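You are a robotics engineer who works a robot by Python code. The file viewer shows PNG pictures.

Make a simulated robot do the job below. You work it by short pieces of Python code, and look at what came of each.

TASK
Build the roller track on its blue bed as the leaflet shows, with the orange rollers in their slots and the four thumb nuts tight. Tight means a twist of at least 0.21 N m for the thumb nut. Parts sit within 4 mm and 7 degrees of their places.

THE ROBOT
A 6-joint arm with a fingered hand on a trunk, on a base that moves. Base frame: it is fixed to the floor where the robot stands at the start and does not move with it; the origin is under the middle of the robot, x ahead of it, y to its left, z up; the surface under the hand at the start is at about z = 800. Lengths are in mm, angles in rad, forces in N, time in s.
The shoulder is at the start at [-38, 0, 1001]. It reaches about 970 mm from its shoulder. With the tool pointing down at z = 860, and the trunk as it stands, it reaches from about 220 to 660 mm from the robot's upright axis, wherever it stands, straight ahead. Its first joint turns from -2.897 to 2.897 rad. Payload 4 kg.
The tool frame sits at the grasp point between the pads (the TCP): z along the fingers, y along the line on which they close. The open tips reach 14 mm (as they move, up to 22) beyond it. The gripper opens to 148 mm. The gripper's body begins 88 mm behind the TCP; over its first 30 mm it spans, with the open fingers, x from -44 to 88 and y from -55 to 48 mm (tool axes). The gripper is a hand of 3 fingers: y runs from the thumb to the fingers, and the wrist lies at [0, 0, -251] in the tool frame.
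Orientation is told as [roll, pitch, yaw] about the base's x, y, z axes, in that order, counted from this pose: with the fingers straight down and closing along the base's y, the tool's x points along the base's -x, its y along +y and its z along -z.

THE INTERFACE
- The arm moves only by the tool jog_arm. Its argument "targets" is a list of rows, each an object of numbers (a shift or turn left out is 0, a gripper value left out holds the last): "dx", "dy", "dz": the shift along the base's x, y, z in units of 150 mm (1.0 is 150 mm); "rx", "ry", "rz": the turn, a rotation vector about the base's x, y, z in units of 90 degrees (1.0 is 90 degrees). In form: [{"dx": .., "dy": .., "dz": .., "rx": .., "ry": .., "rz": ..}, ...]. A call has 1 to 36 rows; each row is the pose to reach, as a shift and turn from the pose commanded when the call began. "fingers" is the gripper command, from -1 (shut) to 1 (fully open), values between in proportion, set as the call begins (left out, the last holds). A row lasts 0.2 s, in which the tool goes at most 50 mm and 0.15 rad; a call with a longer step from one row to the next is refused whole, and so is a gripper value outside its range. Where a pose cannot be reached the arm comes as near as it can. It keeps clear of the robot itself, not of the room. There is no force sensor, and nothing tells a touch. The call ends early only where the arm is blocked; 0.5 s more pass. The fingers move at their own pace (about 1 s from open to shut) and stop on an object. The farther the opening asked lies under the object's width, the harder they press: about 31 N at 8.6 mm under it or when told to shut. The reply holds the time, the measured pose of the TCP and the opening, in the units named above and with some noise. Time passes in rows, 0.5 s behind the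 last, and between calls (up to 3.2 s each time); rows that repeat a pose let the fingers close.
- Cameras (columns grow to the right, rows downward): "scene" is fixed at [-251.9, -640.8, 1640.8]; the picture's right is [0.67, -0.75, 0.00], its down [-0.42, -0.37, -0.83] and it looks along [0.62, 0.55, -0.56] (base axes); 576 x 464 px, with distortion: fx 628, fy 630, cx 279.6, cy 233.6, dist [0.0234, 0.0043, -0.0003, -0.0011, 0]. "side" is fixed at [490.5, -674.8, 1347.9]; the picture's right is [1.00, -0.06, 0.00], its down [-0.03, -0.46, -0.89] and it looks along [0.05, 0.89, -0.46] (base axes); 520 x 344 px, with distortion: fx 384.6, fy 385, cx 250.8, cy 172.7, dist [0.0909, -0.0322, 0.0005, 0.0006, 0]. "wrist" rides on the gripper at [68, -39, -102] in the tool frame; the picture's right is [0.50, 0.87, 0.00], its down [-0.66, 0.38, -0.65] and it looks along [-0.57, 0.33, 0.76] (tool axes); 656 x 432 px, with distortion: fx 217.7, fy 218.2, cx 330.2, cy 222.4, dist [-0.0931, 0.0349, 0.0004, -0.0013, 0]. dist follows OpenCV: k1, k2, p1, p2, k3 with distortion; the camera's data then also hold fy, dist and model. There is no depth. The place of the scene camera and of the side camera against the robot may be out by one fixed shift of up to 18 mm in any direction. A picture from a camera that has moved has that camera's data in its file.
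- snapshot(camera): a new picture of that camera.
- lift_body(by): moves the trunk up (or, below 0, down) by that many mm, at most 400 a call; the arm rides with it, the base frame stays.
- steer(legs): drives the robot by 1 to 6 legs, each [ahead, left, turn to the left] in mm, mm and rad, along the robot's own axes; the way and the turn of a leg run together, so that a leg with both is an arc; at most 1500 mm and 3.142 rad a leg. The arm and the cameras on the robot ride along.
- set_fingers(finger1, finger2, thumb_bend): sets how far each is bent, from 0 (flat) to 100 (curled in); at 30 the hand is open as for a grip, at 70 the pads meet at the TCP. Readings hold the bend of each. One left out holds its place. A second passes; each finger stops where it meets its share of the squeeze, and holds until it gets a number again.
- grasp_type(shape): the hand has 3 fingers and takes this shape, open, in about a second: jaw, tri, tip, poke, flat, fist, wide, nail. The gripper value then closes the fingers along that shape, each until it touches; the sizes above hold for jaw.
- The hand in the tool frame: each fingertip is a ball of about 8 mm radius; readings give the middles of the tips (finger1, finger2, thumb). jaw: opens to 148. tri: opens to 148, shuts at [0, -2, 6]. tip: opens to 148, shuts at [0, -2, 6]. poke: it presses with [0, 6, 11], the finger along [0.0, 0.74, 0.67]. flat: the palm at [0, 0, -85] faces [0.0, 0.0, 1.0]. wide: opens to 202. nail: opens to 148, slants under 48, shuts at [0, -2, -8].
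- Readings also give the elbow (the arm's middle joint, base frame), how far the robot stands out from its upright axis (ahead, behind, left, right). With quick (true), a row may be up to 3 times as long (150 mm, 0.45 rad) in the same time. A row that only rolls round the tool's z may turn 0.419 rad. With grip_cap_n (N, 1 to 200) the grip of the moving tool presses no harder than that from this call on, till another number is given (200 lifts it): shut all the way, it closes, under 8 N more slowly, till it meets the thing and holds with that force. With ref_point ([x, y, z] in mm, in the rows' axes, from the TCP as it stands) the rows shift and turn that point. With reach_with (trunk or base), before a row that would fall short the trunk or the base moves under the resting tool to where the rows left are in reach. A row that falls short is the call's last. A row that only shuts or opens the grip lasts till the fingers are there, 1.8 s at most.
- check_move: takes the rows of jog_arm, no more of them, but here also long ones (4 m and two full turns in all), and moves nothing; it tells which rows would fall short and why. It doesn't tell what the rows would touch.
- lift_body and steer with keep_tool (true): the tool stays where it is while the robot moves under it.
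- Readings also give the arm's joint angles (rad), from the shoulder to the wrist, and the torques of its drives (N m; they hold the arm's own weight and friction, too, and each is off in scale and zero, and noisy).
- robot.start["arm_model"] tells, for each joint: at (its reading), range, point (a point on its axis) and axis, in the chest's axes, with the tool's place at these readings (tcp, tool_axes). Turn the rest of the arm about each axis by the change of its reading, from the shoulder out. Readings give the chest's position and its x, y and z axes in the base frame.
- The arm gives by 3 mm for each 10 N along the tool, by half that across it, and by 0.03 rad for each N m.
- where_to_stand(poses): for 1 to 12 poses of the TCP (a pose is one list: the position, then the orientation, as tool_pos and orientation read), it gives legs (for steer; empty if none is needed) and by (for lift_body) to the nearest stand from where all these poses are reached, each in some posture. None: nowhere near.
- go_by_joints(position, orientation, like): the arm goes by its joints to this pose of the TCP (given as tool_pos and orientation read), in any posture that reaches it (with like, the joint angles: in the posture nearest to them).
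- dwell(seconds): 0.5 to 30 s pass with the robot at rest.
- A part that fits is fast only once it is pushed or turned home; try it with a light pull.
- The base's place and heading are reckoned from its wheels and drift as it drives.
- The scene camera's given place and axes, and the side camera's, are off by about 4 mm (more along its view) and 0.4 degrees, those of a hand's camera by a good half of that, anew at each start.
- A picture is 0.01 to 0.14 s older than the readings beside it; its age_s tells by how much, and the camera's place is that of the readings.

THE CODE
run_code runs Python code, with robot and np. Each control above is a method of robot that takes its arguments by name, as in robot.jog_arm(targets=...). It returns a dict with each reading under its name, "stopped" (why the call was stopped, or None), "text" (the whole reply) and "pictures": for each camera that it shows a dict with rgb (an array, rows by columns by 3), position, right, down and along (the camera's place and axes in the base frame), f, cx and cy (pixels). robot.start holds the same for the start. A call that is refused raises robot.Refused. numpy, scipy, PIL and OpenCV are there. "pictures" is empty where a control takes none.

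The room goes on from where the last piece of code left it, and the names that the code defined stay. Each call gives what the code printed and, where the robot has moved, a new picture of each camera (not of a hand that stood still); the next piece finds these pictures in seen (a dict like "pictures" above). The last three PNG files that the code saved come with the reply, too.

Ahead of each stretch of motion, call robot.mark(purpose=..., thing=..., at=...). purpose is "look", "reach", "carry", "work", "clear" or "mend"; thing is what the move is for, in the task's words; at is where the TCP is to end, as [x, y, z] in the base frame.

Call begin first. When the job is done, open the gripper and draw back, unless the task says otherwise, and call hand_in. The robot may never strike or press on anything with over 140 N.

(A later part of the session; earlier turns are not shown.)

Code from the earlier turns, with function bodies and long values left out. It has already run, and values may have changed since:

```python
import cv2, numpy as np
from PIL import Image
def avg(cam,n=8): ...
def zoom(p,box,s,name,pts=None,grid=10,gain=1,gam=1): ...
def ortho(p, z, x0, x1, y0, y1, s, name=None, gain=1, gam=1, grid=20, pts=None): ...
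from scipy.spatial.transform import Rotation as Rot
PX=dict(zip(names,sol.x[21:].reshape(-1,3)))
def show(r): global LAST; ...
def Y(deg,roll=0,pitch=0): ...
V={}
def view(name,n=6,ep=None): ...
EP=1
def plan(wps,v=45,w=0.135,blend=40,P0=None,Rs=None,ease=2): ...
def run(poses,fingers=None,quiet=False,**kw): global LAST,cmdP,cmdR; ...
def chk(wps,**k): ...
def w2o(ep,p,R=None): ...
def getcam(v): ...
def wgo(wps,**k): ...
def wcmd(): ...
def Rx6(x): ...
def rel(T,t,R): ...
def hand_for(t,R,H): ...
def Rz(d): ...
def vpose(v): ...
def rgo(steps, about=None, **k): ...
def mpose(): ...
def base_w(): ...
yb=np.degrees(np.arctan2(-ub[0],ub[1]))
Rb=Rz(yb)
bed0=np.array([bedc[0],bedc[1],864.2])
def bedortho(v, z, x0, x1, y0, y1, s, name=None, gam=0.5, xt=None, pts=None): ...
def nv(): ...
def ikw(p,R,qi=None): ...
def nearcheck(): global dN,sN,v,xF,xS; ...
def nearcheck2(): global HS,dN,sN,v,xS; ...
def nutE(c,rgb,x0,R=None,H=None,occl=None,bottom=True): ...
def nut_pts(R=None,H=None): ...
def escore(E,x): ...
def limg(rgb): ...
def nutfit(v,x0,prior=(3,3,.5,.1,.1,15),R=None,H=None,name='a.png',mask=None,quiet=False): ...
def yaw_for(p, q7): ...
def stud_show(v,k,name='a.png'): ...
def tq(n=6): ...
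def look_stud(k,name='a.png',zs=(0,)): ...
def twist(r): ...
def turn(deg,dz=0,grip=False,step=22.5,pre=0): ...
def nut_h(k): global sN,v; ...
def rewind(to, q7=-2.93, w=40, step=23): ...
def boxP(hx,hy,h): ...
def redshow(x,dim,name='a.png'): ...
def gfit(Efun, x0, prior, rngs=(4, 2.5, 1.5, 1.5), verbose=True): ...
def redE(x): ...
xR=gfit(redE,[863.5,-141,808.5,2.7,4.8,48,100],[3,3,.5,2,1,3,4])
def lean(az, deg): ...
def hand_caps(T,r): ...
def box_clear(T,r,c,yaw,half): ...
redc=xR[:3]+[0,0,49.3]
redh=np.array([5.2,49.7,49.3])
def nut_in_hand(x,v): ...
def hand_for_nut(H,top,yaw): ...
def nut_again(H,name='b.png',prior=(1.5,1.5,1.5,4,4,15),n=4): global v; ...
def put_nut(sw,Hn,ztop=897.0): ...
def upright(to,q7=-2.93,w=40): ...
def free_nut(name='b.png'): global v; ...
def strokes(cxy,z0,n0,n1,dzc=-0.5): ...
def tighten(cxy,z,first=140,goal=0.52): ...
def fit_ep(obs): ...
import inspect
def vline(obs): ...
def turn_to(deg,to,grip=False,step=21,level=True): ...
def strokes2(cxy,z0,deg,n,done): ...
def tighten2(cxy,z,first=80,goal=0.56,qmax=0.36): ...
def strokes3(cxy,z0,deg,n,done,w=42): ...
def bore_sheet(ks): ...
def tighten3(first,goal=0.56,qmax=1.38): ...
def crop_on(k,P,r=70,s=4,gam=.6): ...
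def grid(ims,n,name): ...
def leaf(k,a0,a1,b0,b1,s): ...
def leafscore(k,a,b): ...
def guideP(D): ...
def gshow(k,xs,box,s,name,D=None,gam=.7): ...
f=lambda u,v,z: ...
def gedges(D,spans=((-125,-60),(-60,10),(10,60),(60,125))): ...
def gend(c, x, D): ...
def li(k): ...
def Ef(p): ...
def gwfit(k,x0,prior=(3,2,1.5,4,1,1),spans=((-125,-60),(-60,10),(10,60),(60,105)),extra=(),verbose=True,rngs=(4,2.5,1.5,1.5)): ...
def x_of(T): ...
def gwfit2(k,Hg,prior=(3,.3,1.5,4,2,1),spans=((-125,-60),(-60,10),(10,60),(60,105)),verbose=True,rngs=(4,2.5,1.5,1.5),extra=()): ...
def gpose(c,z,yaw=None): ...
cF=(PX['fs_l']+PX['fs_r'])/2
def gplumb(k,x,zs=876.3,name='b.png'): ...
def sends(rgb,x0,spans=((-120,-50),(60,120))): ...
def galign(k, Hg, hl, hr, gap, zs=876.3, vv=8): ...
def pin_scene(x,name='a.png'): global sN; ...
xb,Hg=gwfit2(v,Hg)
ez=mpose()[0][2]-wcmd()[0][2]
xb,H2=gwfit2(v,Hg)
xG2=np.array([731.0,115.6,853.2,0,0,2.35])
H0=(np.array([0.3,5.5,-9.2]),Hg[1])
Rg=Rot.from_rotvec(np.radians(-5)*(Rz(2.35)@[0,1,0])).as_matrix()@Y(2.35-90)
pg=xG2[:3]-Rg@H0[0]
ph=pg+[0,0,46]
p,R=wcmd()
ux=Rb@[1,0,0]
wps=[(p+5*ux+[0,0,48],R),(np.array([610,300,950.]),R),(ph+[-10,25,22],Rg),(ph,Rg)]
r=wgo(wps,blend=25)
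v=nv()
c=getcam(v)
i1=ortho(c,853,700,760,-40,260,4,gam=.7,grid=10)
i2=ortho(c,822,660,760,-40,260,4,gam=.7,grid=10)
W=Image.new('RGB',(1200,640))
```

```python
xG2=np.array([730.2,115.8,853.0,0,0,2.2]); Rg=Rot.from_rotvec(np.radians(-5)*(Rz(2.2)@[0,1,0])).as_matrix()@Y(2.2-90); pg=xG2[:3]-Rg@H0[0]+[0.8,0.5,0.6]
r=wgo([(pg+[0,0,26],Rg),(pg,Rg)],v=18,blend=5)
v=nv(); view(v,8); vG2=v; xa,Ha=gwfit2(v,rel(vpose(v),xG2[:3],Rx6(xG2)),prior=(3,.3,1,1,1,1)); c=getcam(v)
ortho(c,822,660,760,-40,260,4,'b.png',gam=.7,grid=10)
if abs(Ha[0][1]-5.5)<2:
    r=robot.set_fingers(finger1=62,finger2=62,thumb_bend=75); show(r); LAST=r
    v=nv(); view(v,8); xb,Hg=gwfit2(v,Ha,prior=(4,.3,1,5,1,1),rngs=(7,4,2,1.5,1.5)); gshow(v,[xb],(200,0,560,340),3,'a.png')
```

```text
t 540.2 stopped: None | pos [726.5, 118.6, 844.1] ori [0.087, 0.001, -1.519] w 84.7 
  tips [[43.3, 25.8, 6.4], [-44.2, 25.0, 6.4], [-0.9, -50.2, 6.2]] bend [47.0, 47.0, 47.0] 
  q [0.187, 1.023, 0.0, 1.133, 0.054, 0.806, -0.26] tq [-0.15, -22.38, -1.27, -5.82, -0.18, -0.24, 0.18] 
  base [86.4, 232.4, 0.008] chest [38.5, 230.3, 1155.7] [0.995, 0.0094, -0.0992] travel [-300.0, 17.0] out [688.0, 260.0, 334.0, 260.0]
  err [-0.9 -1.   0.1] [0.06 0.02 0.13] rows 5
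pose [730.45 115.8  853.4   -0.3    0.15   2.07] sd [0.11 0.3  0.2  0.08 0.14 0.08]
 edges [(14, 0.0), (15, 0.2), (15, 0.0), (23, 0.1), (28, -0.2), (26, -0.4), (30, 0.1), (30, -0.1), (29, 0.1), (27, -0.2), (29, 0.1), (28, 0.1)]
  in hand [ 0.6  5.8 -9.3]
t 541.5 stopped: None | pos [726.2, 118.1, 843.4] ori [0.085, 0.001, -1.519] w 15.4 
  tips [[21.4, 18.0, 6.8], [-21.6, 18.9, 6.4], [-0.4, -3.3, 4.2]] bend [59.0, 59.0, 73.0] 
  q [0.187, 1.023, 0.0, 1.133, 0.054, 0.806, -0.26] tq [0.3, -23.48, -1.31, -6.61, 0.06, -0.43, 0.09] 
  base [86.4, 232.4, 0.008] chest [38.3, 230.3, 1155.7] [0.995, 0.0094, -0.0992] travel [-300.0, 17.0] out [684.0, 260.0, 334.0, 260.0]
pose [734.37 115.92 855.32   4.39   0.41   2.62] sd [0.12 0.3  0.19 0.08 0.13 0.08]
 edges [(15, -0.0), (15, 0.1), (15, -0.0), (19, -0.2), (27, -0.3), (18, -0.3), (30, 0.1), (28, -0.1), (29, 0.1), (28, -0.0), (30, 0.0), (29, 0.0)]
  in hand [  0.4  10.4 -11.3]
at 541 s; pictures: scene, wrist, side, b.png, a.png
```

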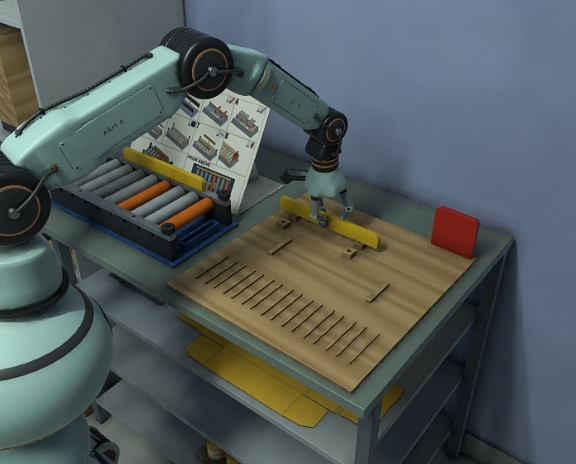

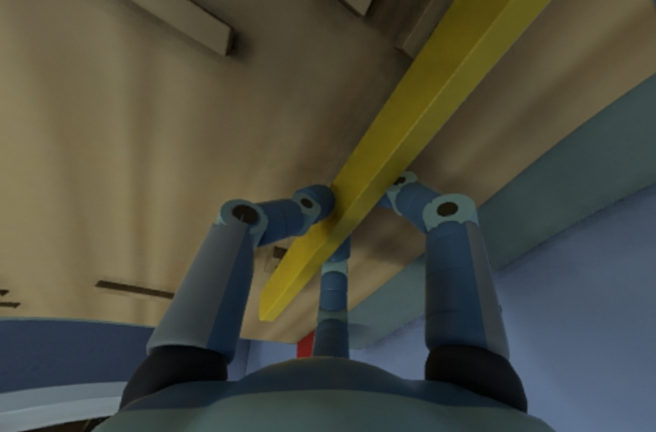

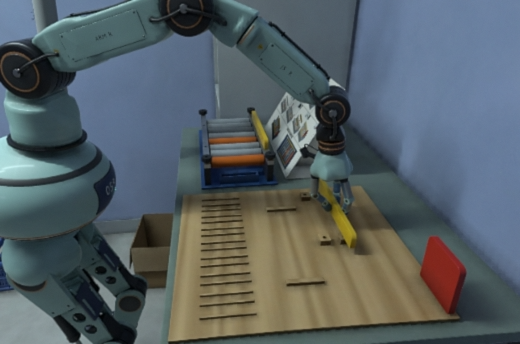

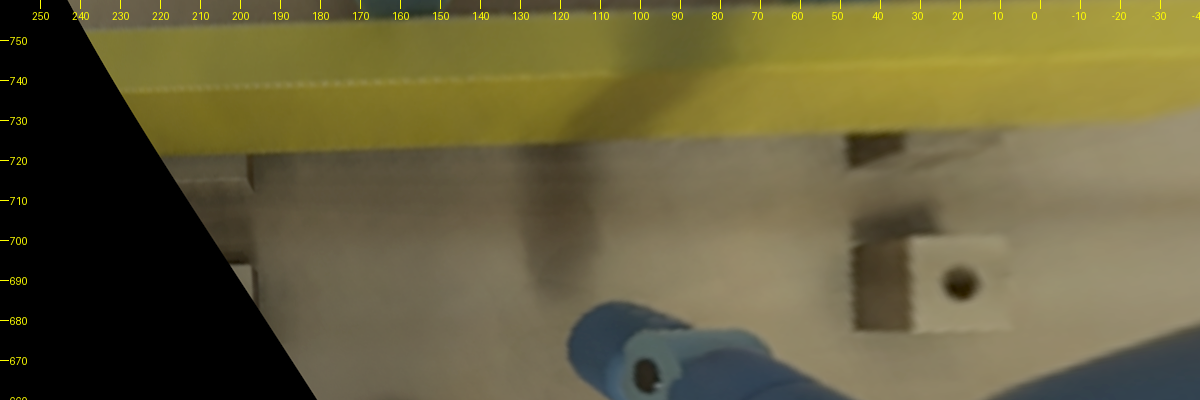

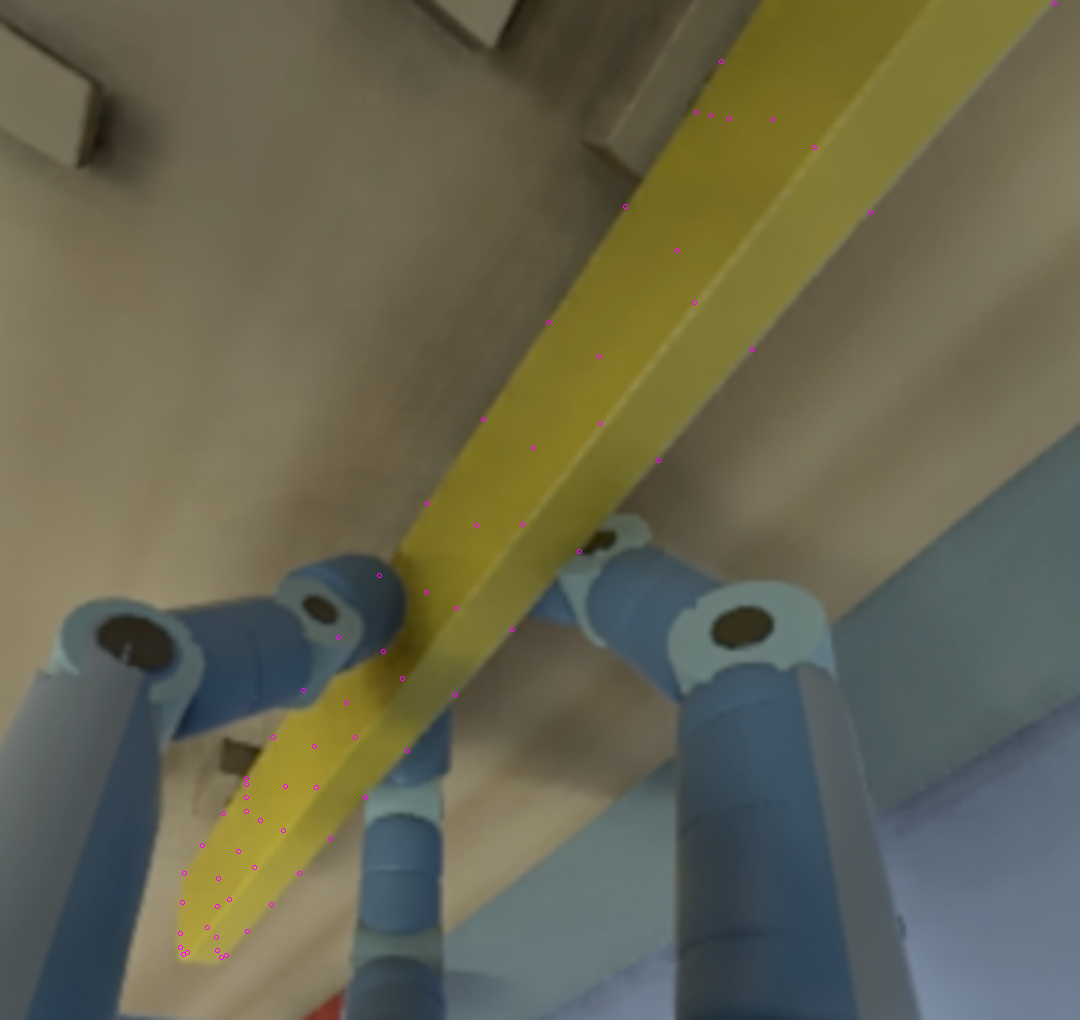

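```python
cN=(PX['ns_l']+PX['ns_r'])/2; print(cN)
robot.mark(purpose='carry',thing='second yellow guide to the near strip',at=[float(x) for x in w2o(EP,np.r_[cN[:2],898])])
p,R=wcmd(); Q=Rot.from_rotvec(np.radians(-3)*(Rz(2.4)@[0,1,0])).as_matrix(); c0=np.array([730.5,115.8,820]); p1=c0+Q@(p-c0); R1=Q@R
ps=plan([w2o(EP,p1+[0,0,2],R1),w2o(EP,p1+[0,0,20],R1)],v=10,w=.06,blend=3)[:-1]
Hp=(Hg[0]+[0.4,0,1],Rot.from_rotvec([np.radians(-1.5),0,0]).as_matrix()@Hg[1])
def gpose(c,z,yaw=None,H=None): return hand_for(np.r_[c[:2],z],Rz(yb if yaw is None else yaw),Hg if H is None else H)
Rn=Rz(yb-2.4)@R1
def at_(c,z,R): return (np.r_[c[:2],z]-R@Hg[0],R)
wps=[(p1+[-4,0,62],R1),at_([600,190],962,Rn),at_([440,400],962,Rn),at_(cN+[2,-15,0],953,Rn),at_(cN,941,Rn)]
ps+=plan([w2o(EP,a,b) for a,b in wps],v=38,blend=25,P0=ps[-1][0],Rs=ps[-1][1],ease=1)
r=run(ps)
v=nv(); view(v,8); xb,Hg=gwfit2(v,Hg,prior=(4,.3,2,5,2,1),rngs=(7,4,2,1.5,1.5)); gshow(v,[xb],(200,0,560,340),3,'c.png'); B=gplumb(v,xb); pin_scene(xb)
```

```text
[403.779 511.123 876.3  ]
t 546.3 stopped: None | pos [390.9, 508.4, 927.5] ori [0.14, 0.0, -1.492] w 14.3 
  tips [[19.9, 16.5, 7.1], [-20.6, 17.3, 6.4], [-0.2, -3.9, 4.7]] bend [60.0, 60.0, 72.0] 
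  q [-0.761, 0.408, 0.0, 2.189, -0.419, 0.393, 1.065] tq [-1.12, -13.61, -1.34, -4.86, -0.11, -0.27, 0.12] 
  base [86.4, 232.3, 0.008] chest [38.3, 230.2, 1155.7] [0.995, 0.0094, -0.0992] travel [-300.0, 17.0] out [352.0, 260.0, 365.0, 260.0]
  err [-0.9 -1.7 -0.9] [-0.01 -0.02 -0.27] rows 21
pose [401.68 510.55 940.69  -0.53  -0.37   4.22] sd [0.14 0.3  0.21 0.09 0.14 0.09]
 edges [(15, 0.0), (15, 0.5), (15, 0.3), (21, 0.0), (28, -0.1), (21, -0.0), (23, -1.0), (27, -0.2), (29, -0.7), (27, 0.1), (26, 0.2), (29, 0.2)]
  in hand [  0.5   9.2 -11.7]
pin tips in bed axes [[-91.8  93.9  34.9]
 [-92.2 -95.3  36.1]] above strip [22.8 24. ]
at 546 s; pictures: scene, wrist, side, c.png, b.png, a.png
```

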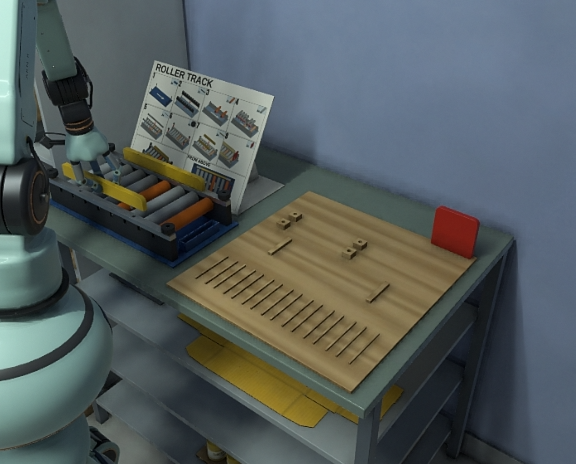

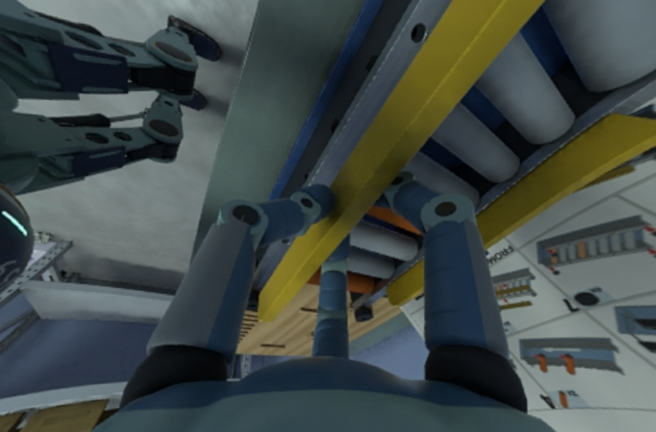

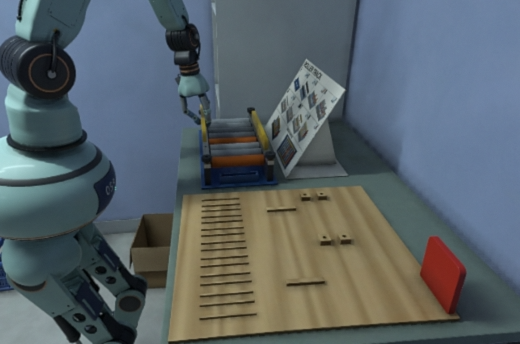

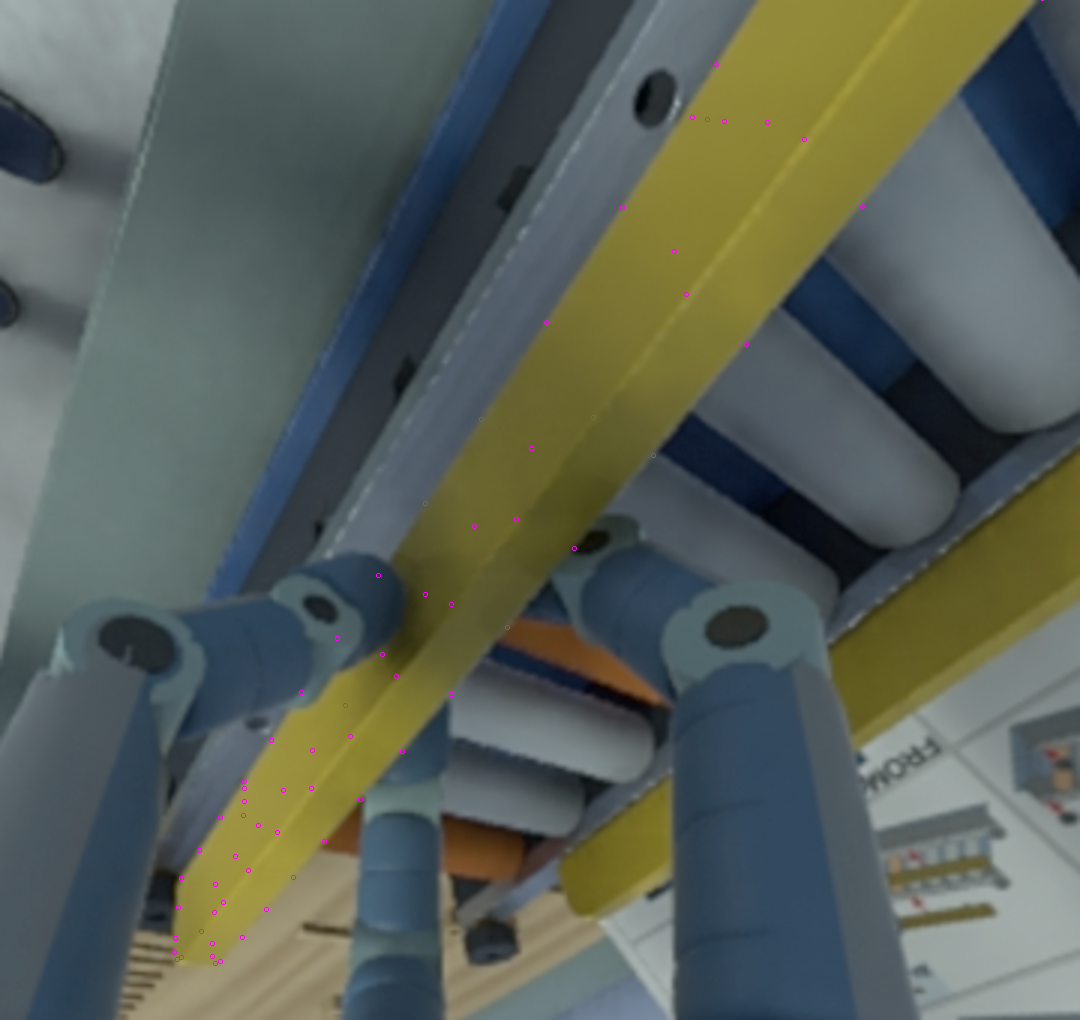

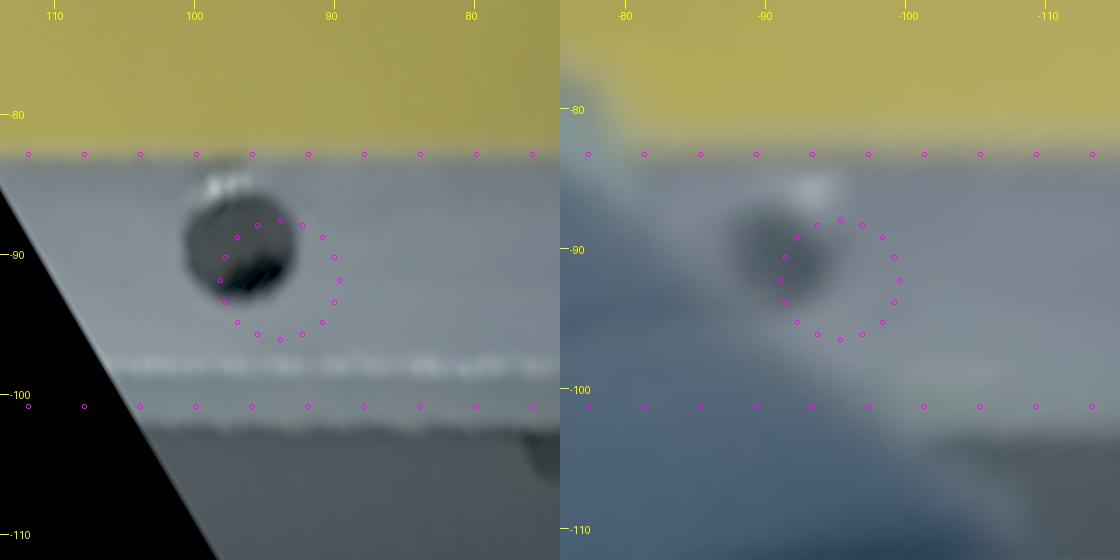

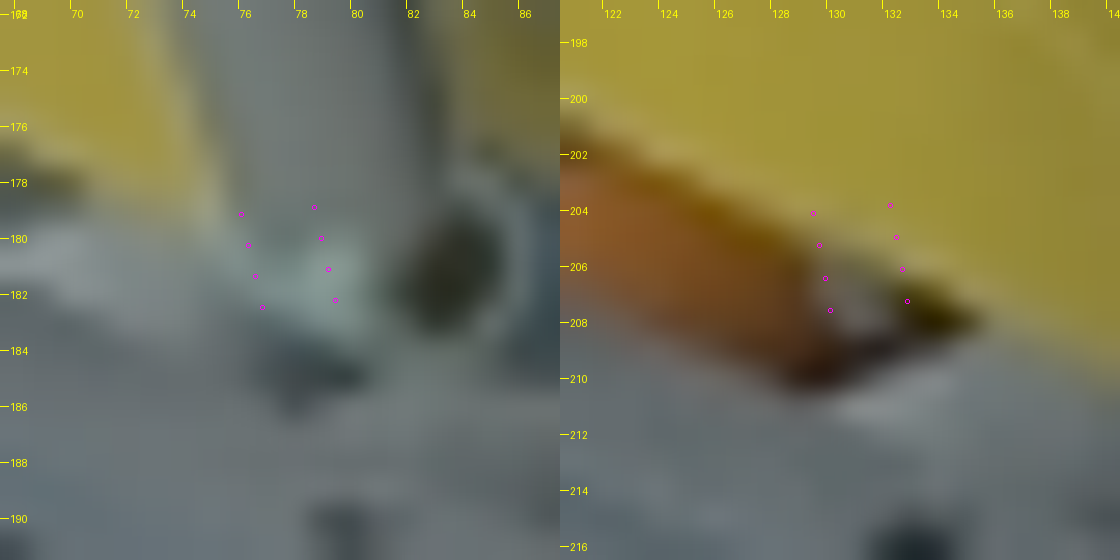

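```python
Hg[0][0]+=0.4
r=galign(v,Hg,[-89.3,96.9],[-90.0,-92.3],4.0)
v=nv(); view(v,8); xb,Hg=gwfit2(v,Hg); B=gplumb(v,xb); pin_scene(xb)
```

```text
shift [  2.187   2.783 -20.388] turn [ 0.333  0.56  -0.087]
t 547.6 stopped: None | pos [392.2, 512.1, 906.9] ori [0.134, 0.008, -1.489] w 14.3 
  tips [[19.9, 16.5, 7.1], [-20.6, 17.3, 6.4], [-0.2, -3.9, 4.7]] bend [60.0, 60.0, 72.0] 
  q [-0.752, 0.463, 0.0, 2.18, -0.442, 0.346, 1.086] tq [-1.13, -14.83, -1.29, -4.0, -0.28, -0.25, 0.18] 
  base [86.4, 232.4, 0.008] chest [38.5, 230.5, 1155.7] [0.995, 0.0094, -0.0993] travel [-300.0, 17.0] out [354.0, 260.0, 367.0, 260.0]
  err [-2.  -0.7 -1.2] [ 0.09 -0.21 -0.01] rows 5
pose [403.53 514.58 921.52   0.04  -0.32   4.  ] sd [0.14 0.3  0.2  0.09 0.13 0.08]
 edges [(15, 0.0), (15, 0.4), (15, 0.0), (26, 0.1), (27, -0.2), (21, -0.0), (20, -1.0), (27, -0.2), (30, -0.0), (27, 0.0), (27, 0.2), (29, 0.0)]
  in hand [  0.9   8.8 -12.4]
pin tips in bed axes [[-89.7  97.8  15.8]
 [-90.9 -91.4  16.8]] above strip [3.7 4.7]
at 548 s; pictures: scene, wrist, side, b.png, a.png
```

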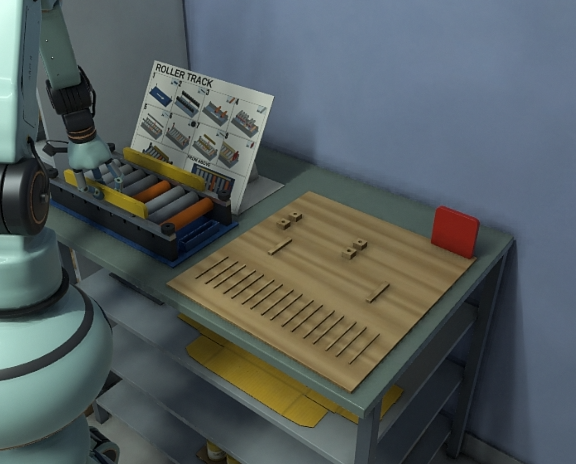

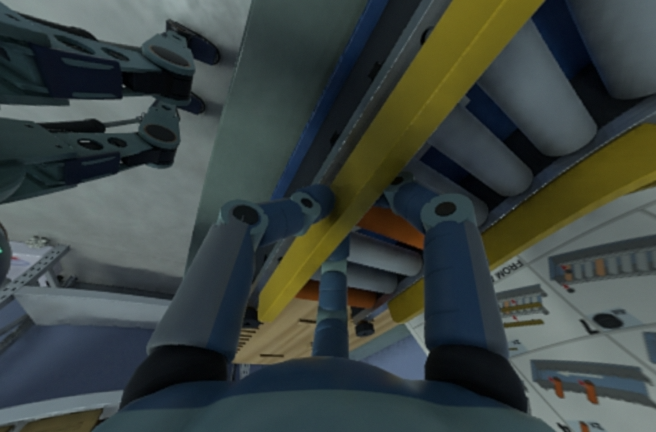

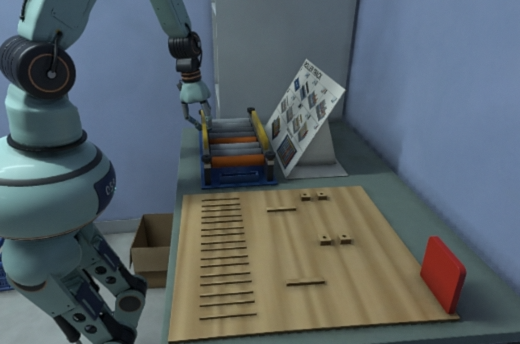

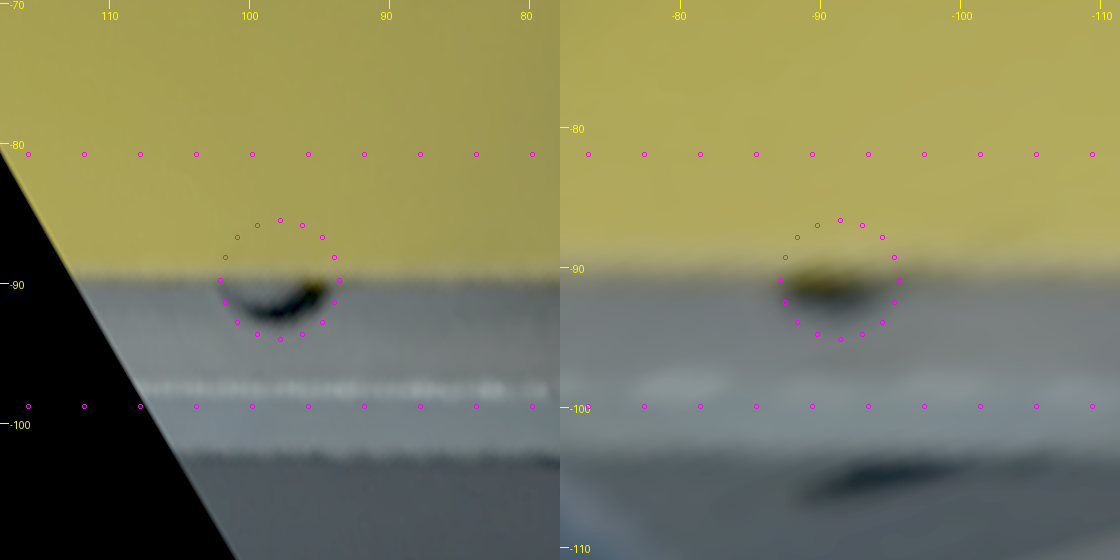

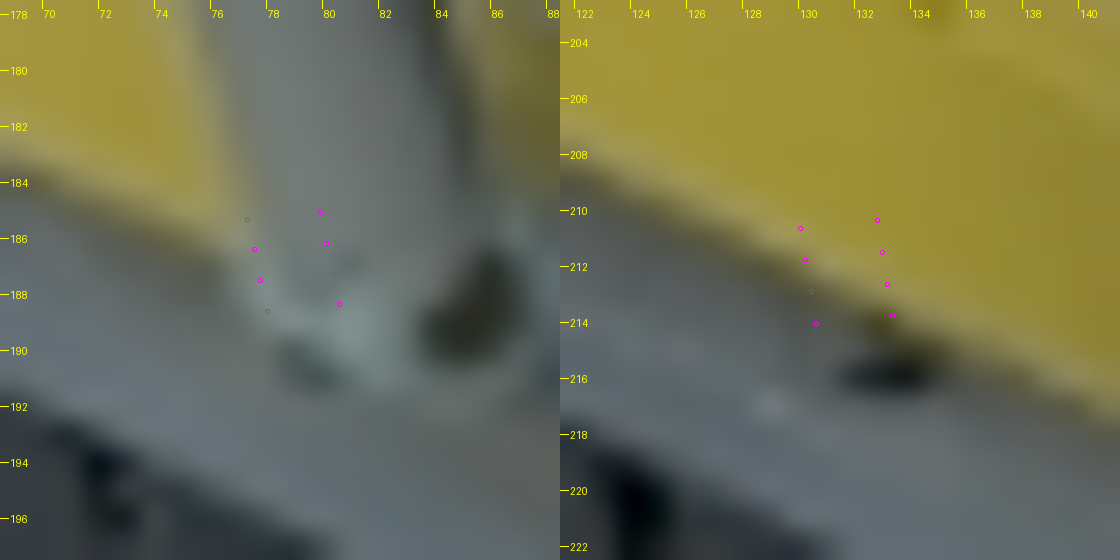

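```python
r=galign(v,Hg,[-88.7,97.9],[-89.7,-91.3],3.0,vv=3)
v=nv(); view(v,8); xb,Hg=gwfit2(v,Hg); B=gplumb(v,xb); pin_scene(xb)
```

```text
shift [ 1.083  0.179 -2.217] turn [ 0.322 -0.013  0.047]
t 548.4 stopped: None | pos [395.0, 511.6, 905.1] ori [0.13, 0.014, -1.489] w 14.3 
  tips [[19.9, 16.5, 7.1], [-20.6, 17.3, 6.4], [-0.2, -3.9, 4.7]] bend [60.0, 60.0, 72.0] 
  q [-0.744, 0.469, 0.0, 2.176, -0.417, 0.339, 1.054] tq [-1.32, -14.63, -1.34, -4.38, -0.28, -0.25, 0.19] 
  base [86.4, 232.4, 0.008] chest [38.4, 230.4, 1155.7] [0.995, 0.0094, -0.0993] travel [-300.0, 17.0] out [356.0, 260.0, 366.0, 260.0]
  err [-0.3 -1.2 -0.7] [ 0.09  0.06 -0.06] rows 3
pose [405.47 511.9  918.92   0.26  -0.05   4.03] sd [0.13 0.3  0.2  0.09 0.13 0.08]
 edges [(15, 0.1), (15, 0.4), (15, 0.0), (24, 0.1), (28, -0.0), (24, -0.0), (22, -1.0), (27, -0.2), (30, -0.0), (27, -0.0), (27, 0.1), (28, -0.0)]
  in hand [  0.9   8.8 -12.4]
pin tips in bed axes [[-88.2  95.2  13.6]
 [-89.2 -94.   13.8]] above strip [1.5 1.7]
at 548 s; pictures: scene, wrist, side, b.png, a.png
```

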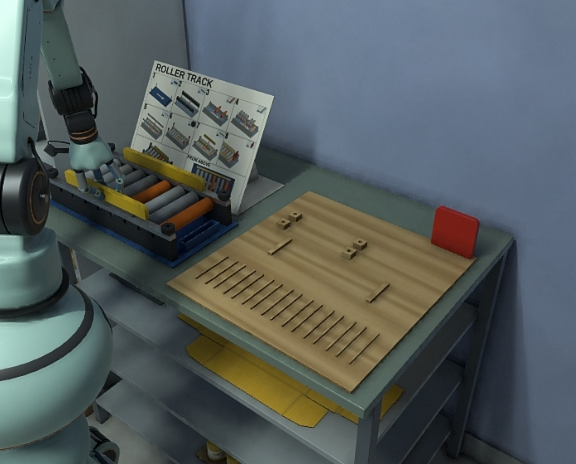

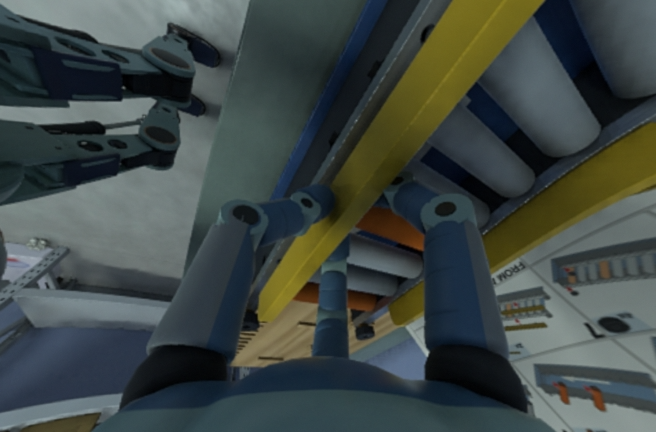

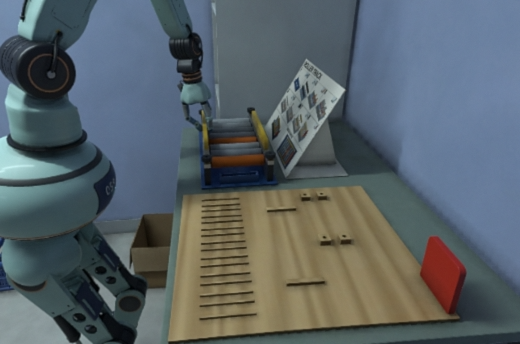

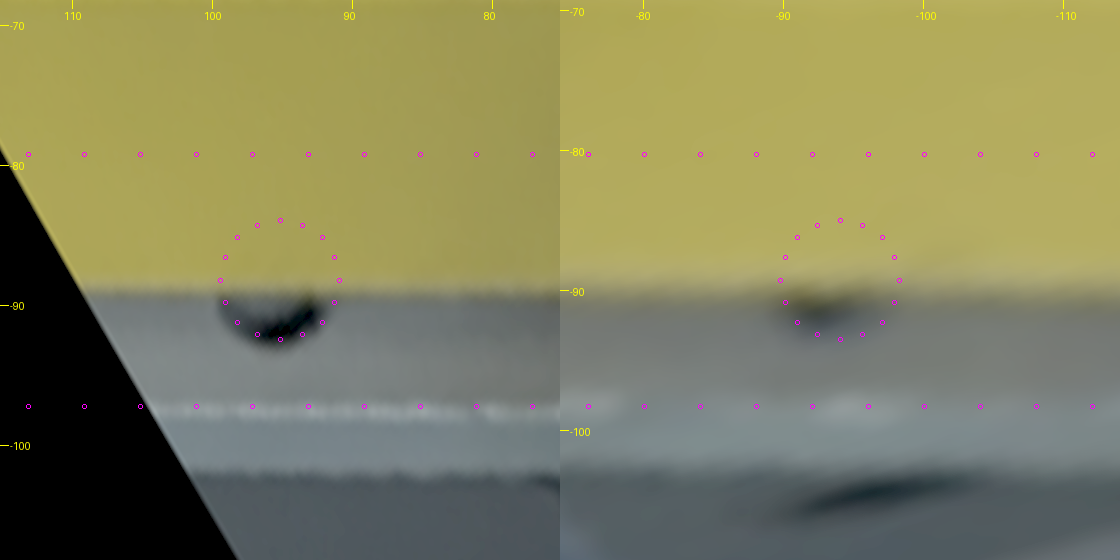

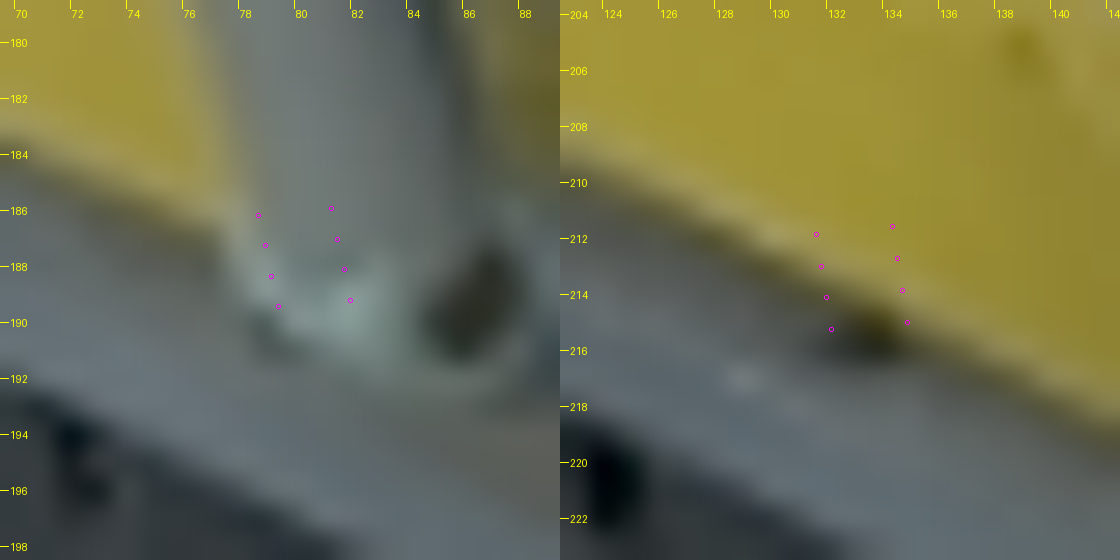

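```python
t0=r['joint torques'][1]
r=rgo([([-0.3,0,-2],[0,0,0]),([-0.3,0,-7],[0,0,0])],v=3,blend=1)
ez=mpose()[0][2]-wcmd()[0][2]; print(ez)
if ez<1.6 and r['joint torques'][1]<t0+1.8:
    r=rgo([([0,0,-7.5],[0,0,0])],v=3,blend=1)
v=nv(); view(v,8); xb,H2=gwfit2(v,Hg); B=gplumb(v,xb); sN=avg('scene',10); gshow('s',[xb],(50,155,170,235),9,'a.png')
```

```text
t 549.4 stopped: None | pos [393.4, 513.0, 898.8] ori [0.13, 0.013, -1.489] w 14.3 
  tips [[19.9, 16.5, 7.1], [-20.6, 17.3, 6.4], [-0.2, -3.9, 4.7]] bend [60.0, 60.0, 72.0] 
  q [-0.744, 0.485, 0.0, 2.176, -0.436, 0.325, 1.075] tq [-1.26, -14.77, -1.33, -4.22, -0.24, -0.29, 0.14] 
  base [86.4, 232.4, 0.008] chest [38.4, 230.4, 1155.7] [0.995, 0.0094, -0.0993] travel [-300.0, 17.0] out [356.0, 260.0, 367.0, 260.0]
  err [-1.6  0.2 -0. ] [ 0.04  0.06 -0.06] rows 4
0.5315621741332279
t 550.5 stopped: None | pos [393.8, 510.3, 894.6] ori [0.132, 0.016, -1.491] w 14.2 
  tips [[19.9, 16.5, 7.1], [-20.6, 17.3, 6.4], [-0.2, -3.9, 4.7]] bend [60.0, 60.0, 72.0] 
  q [-0.744, 0.496, 0.0, 2.18, -0.463, 0.309, 1.105] tq [-1.6, -10.98, -1.28, -2.61, -0.14, -0.29, 0.18] 
  base [86.4, 232.4, 0.008] chest [38.1, 230.0, 1155.8] [0.9951, 0.0094, -0.0987] travel [-300.0, 17.0] out [355.0, 260.0, 366.0, 260.0]
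  err [-1.2 -2.5  3.3] [ 0.22 -0.04 -0.17] rows 4
pose [404.26 512.35 908.97  -0.45  -0.14   4.04] sd [0.13 0.3  0.19 0.09 0.13 0.08]
 edges [(15, 0.1), (15, 0.2), (15, -0.1), (27, 0.1), (27, 0.0), (20, -0.1), (18, -0.3), (29, -0.2), (30, 0.1), (27, -0.0), (26, 0.1), (29, 0.0)]
  in hand [  0.9   8.8 -13.1]
pin tips in bed axes [[-88.9  95.6   3.6]
 [-89.9 -93.6   4. ]] above strip [-8.5 -8.1]
at 551 s; pictures: scene, wrist, side, b.png, a.png
```

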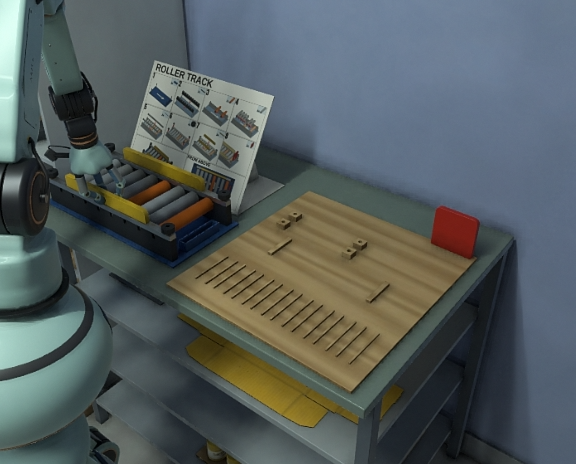

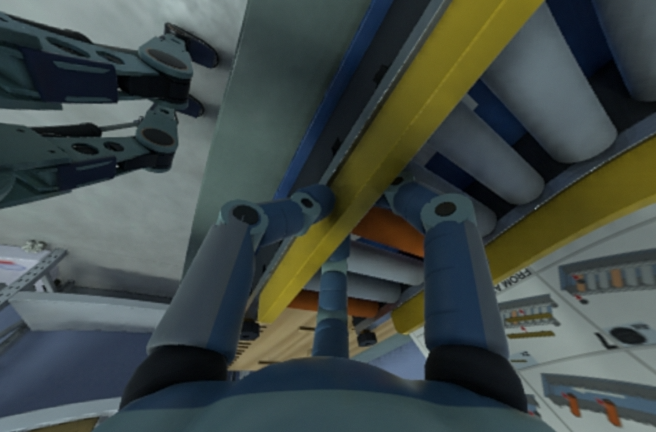

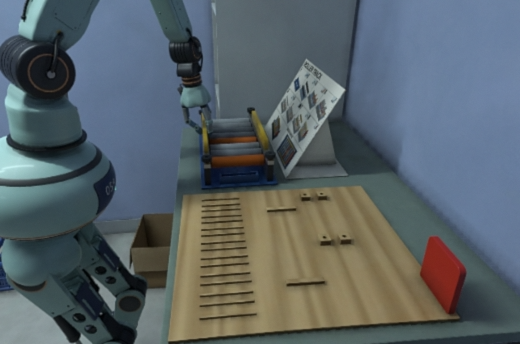

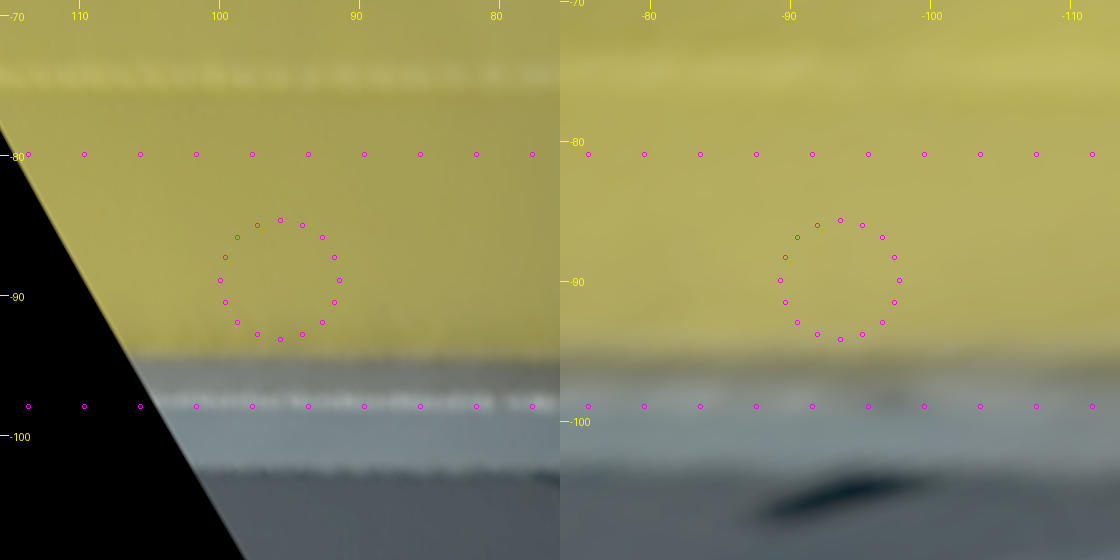

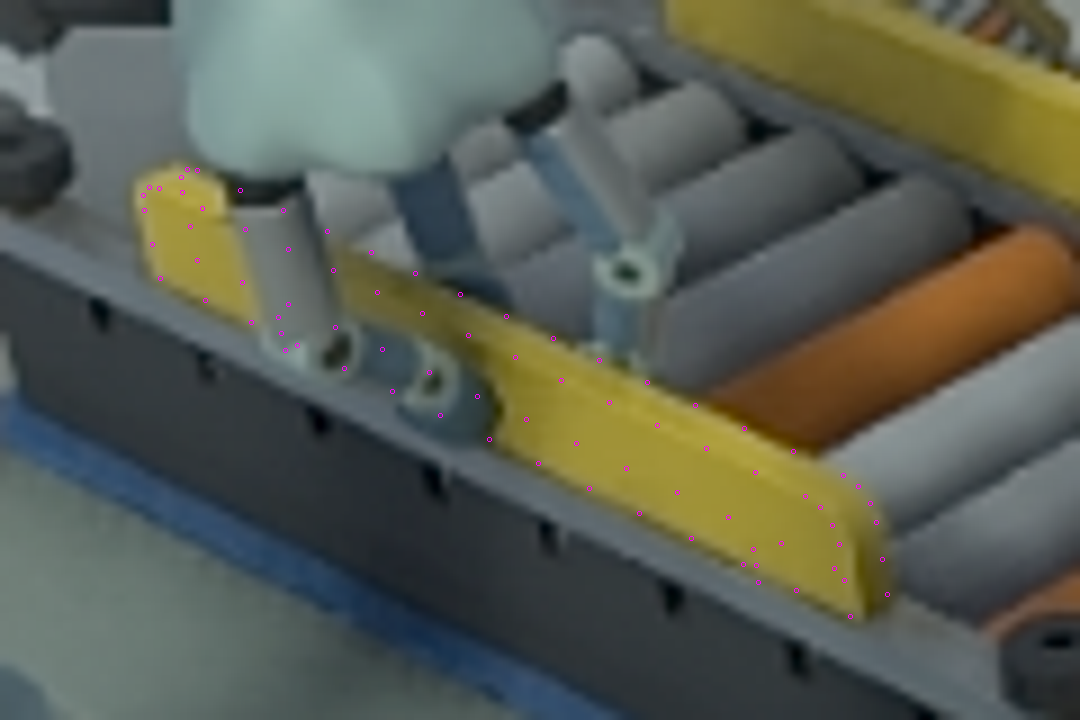

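```python
ims=[bedortho(k,832-bed0[2],-75,75,-240,-170,6,gam=.45) for k in('w102','w108','w111')]
W=Image.new('RGB',(420*3,900))
for i,im in enumerate(ims): W.paste(im,(420*i,0))
W.save('a.png')
for k in('w102','w108','w111'): print(k,(getcam(k)['position']-bed0)@Rb,V[k]['ep'])
sN=avg('scene',12); dN=avg('side',12)
zoom(sN,(165,190,245,270),12,'b.png',gam=.55,grid=10); zoom(dN,(195,150,285,195),12,'c.png',gam=.55,grid=10)
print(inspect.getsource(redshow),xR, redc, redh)
bw,th=base_w(); print(bw,th)
for bx,by in((108,-120),(110,-135),(106,-80)):
    off=np.array([bx,by,0])-bw
    for ln in(5,7,9,11):
        R=lean(0,ln)@Y(-88.2); out=[]
        for z in(896,940):
            q,e=ikw(np.array([855.5,-140,z])-off,R,np.array([0,1.2,.6,0,1,0])); out.append((np.round(q[2],2),round(float(e),4)))
        print(bx,by,ln,out)
```

```text
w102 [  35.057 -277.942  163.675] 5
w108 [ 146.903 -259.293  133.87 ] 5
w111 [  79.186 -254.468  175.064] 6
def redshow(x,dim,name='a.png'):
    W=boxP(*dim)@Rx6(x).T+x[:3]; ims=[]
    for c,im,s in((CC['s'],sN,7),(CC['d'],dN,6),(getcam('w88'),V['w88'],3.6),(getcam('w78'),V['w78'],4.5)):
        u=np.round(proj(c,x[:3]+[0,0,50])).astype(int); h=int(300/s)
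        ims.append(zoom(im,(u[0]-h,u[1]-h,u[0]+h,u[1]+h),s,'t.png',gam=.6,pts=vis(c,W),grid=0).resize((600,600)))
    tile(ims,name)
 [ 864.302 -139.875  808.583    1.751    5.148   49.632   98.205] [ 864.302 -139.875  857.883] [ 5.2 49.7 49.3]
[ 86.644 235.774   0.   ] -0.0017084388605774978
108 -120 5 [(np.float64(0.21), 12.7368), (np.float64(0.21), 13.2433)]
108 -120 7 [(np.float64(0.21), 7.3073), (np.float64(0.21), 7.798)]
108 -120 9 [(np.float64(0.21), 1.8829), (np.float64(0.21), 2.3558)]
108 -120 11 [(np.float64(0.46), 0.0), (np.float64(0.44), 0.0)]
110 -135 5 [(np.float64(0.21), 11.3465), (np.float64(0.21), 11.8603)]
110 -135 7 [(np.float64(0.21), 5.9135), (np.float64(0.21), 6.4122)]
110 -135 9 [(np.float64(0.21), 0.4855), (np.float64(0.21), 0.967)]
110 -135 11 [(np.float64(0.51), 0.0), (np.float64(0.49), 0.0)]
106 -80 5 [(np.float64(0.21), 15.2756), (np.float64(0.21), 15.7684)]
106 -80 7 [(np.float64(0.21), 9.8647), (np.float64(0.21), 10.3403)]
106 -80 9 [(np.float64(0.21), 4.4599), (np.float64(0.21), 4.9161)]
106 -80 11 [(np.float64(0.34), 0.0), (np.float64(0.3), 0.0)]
at 551 s; pictures: a.png, b.png, c.png
```

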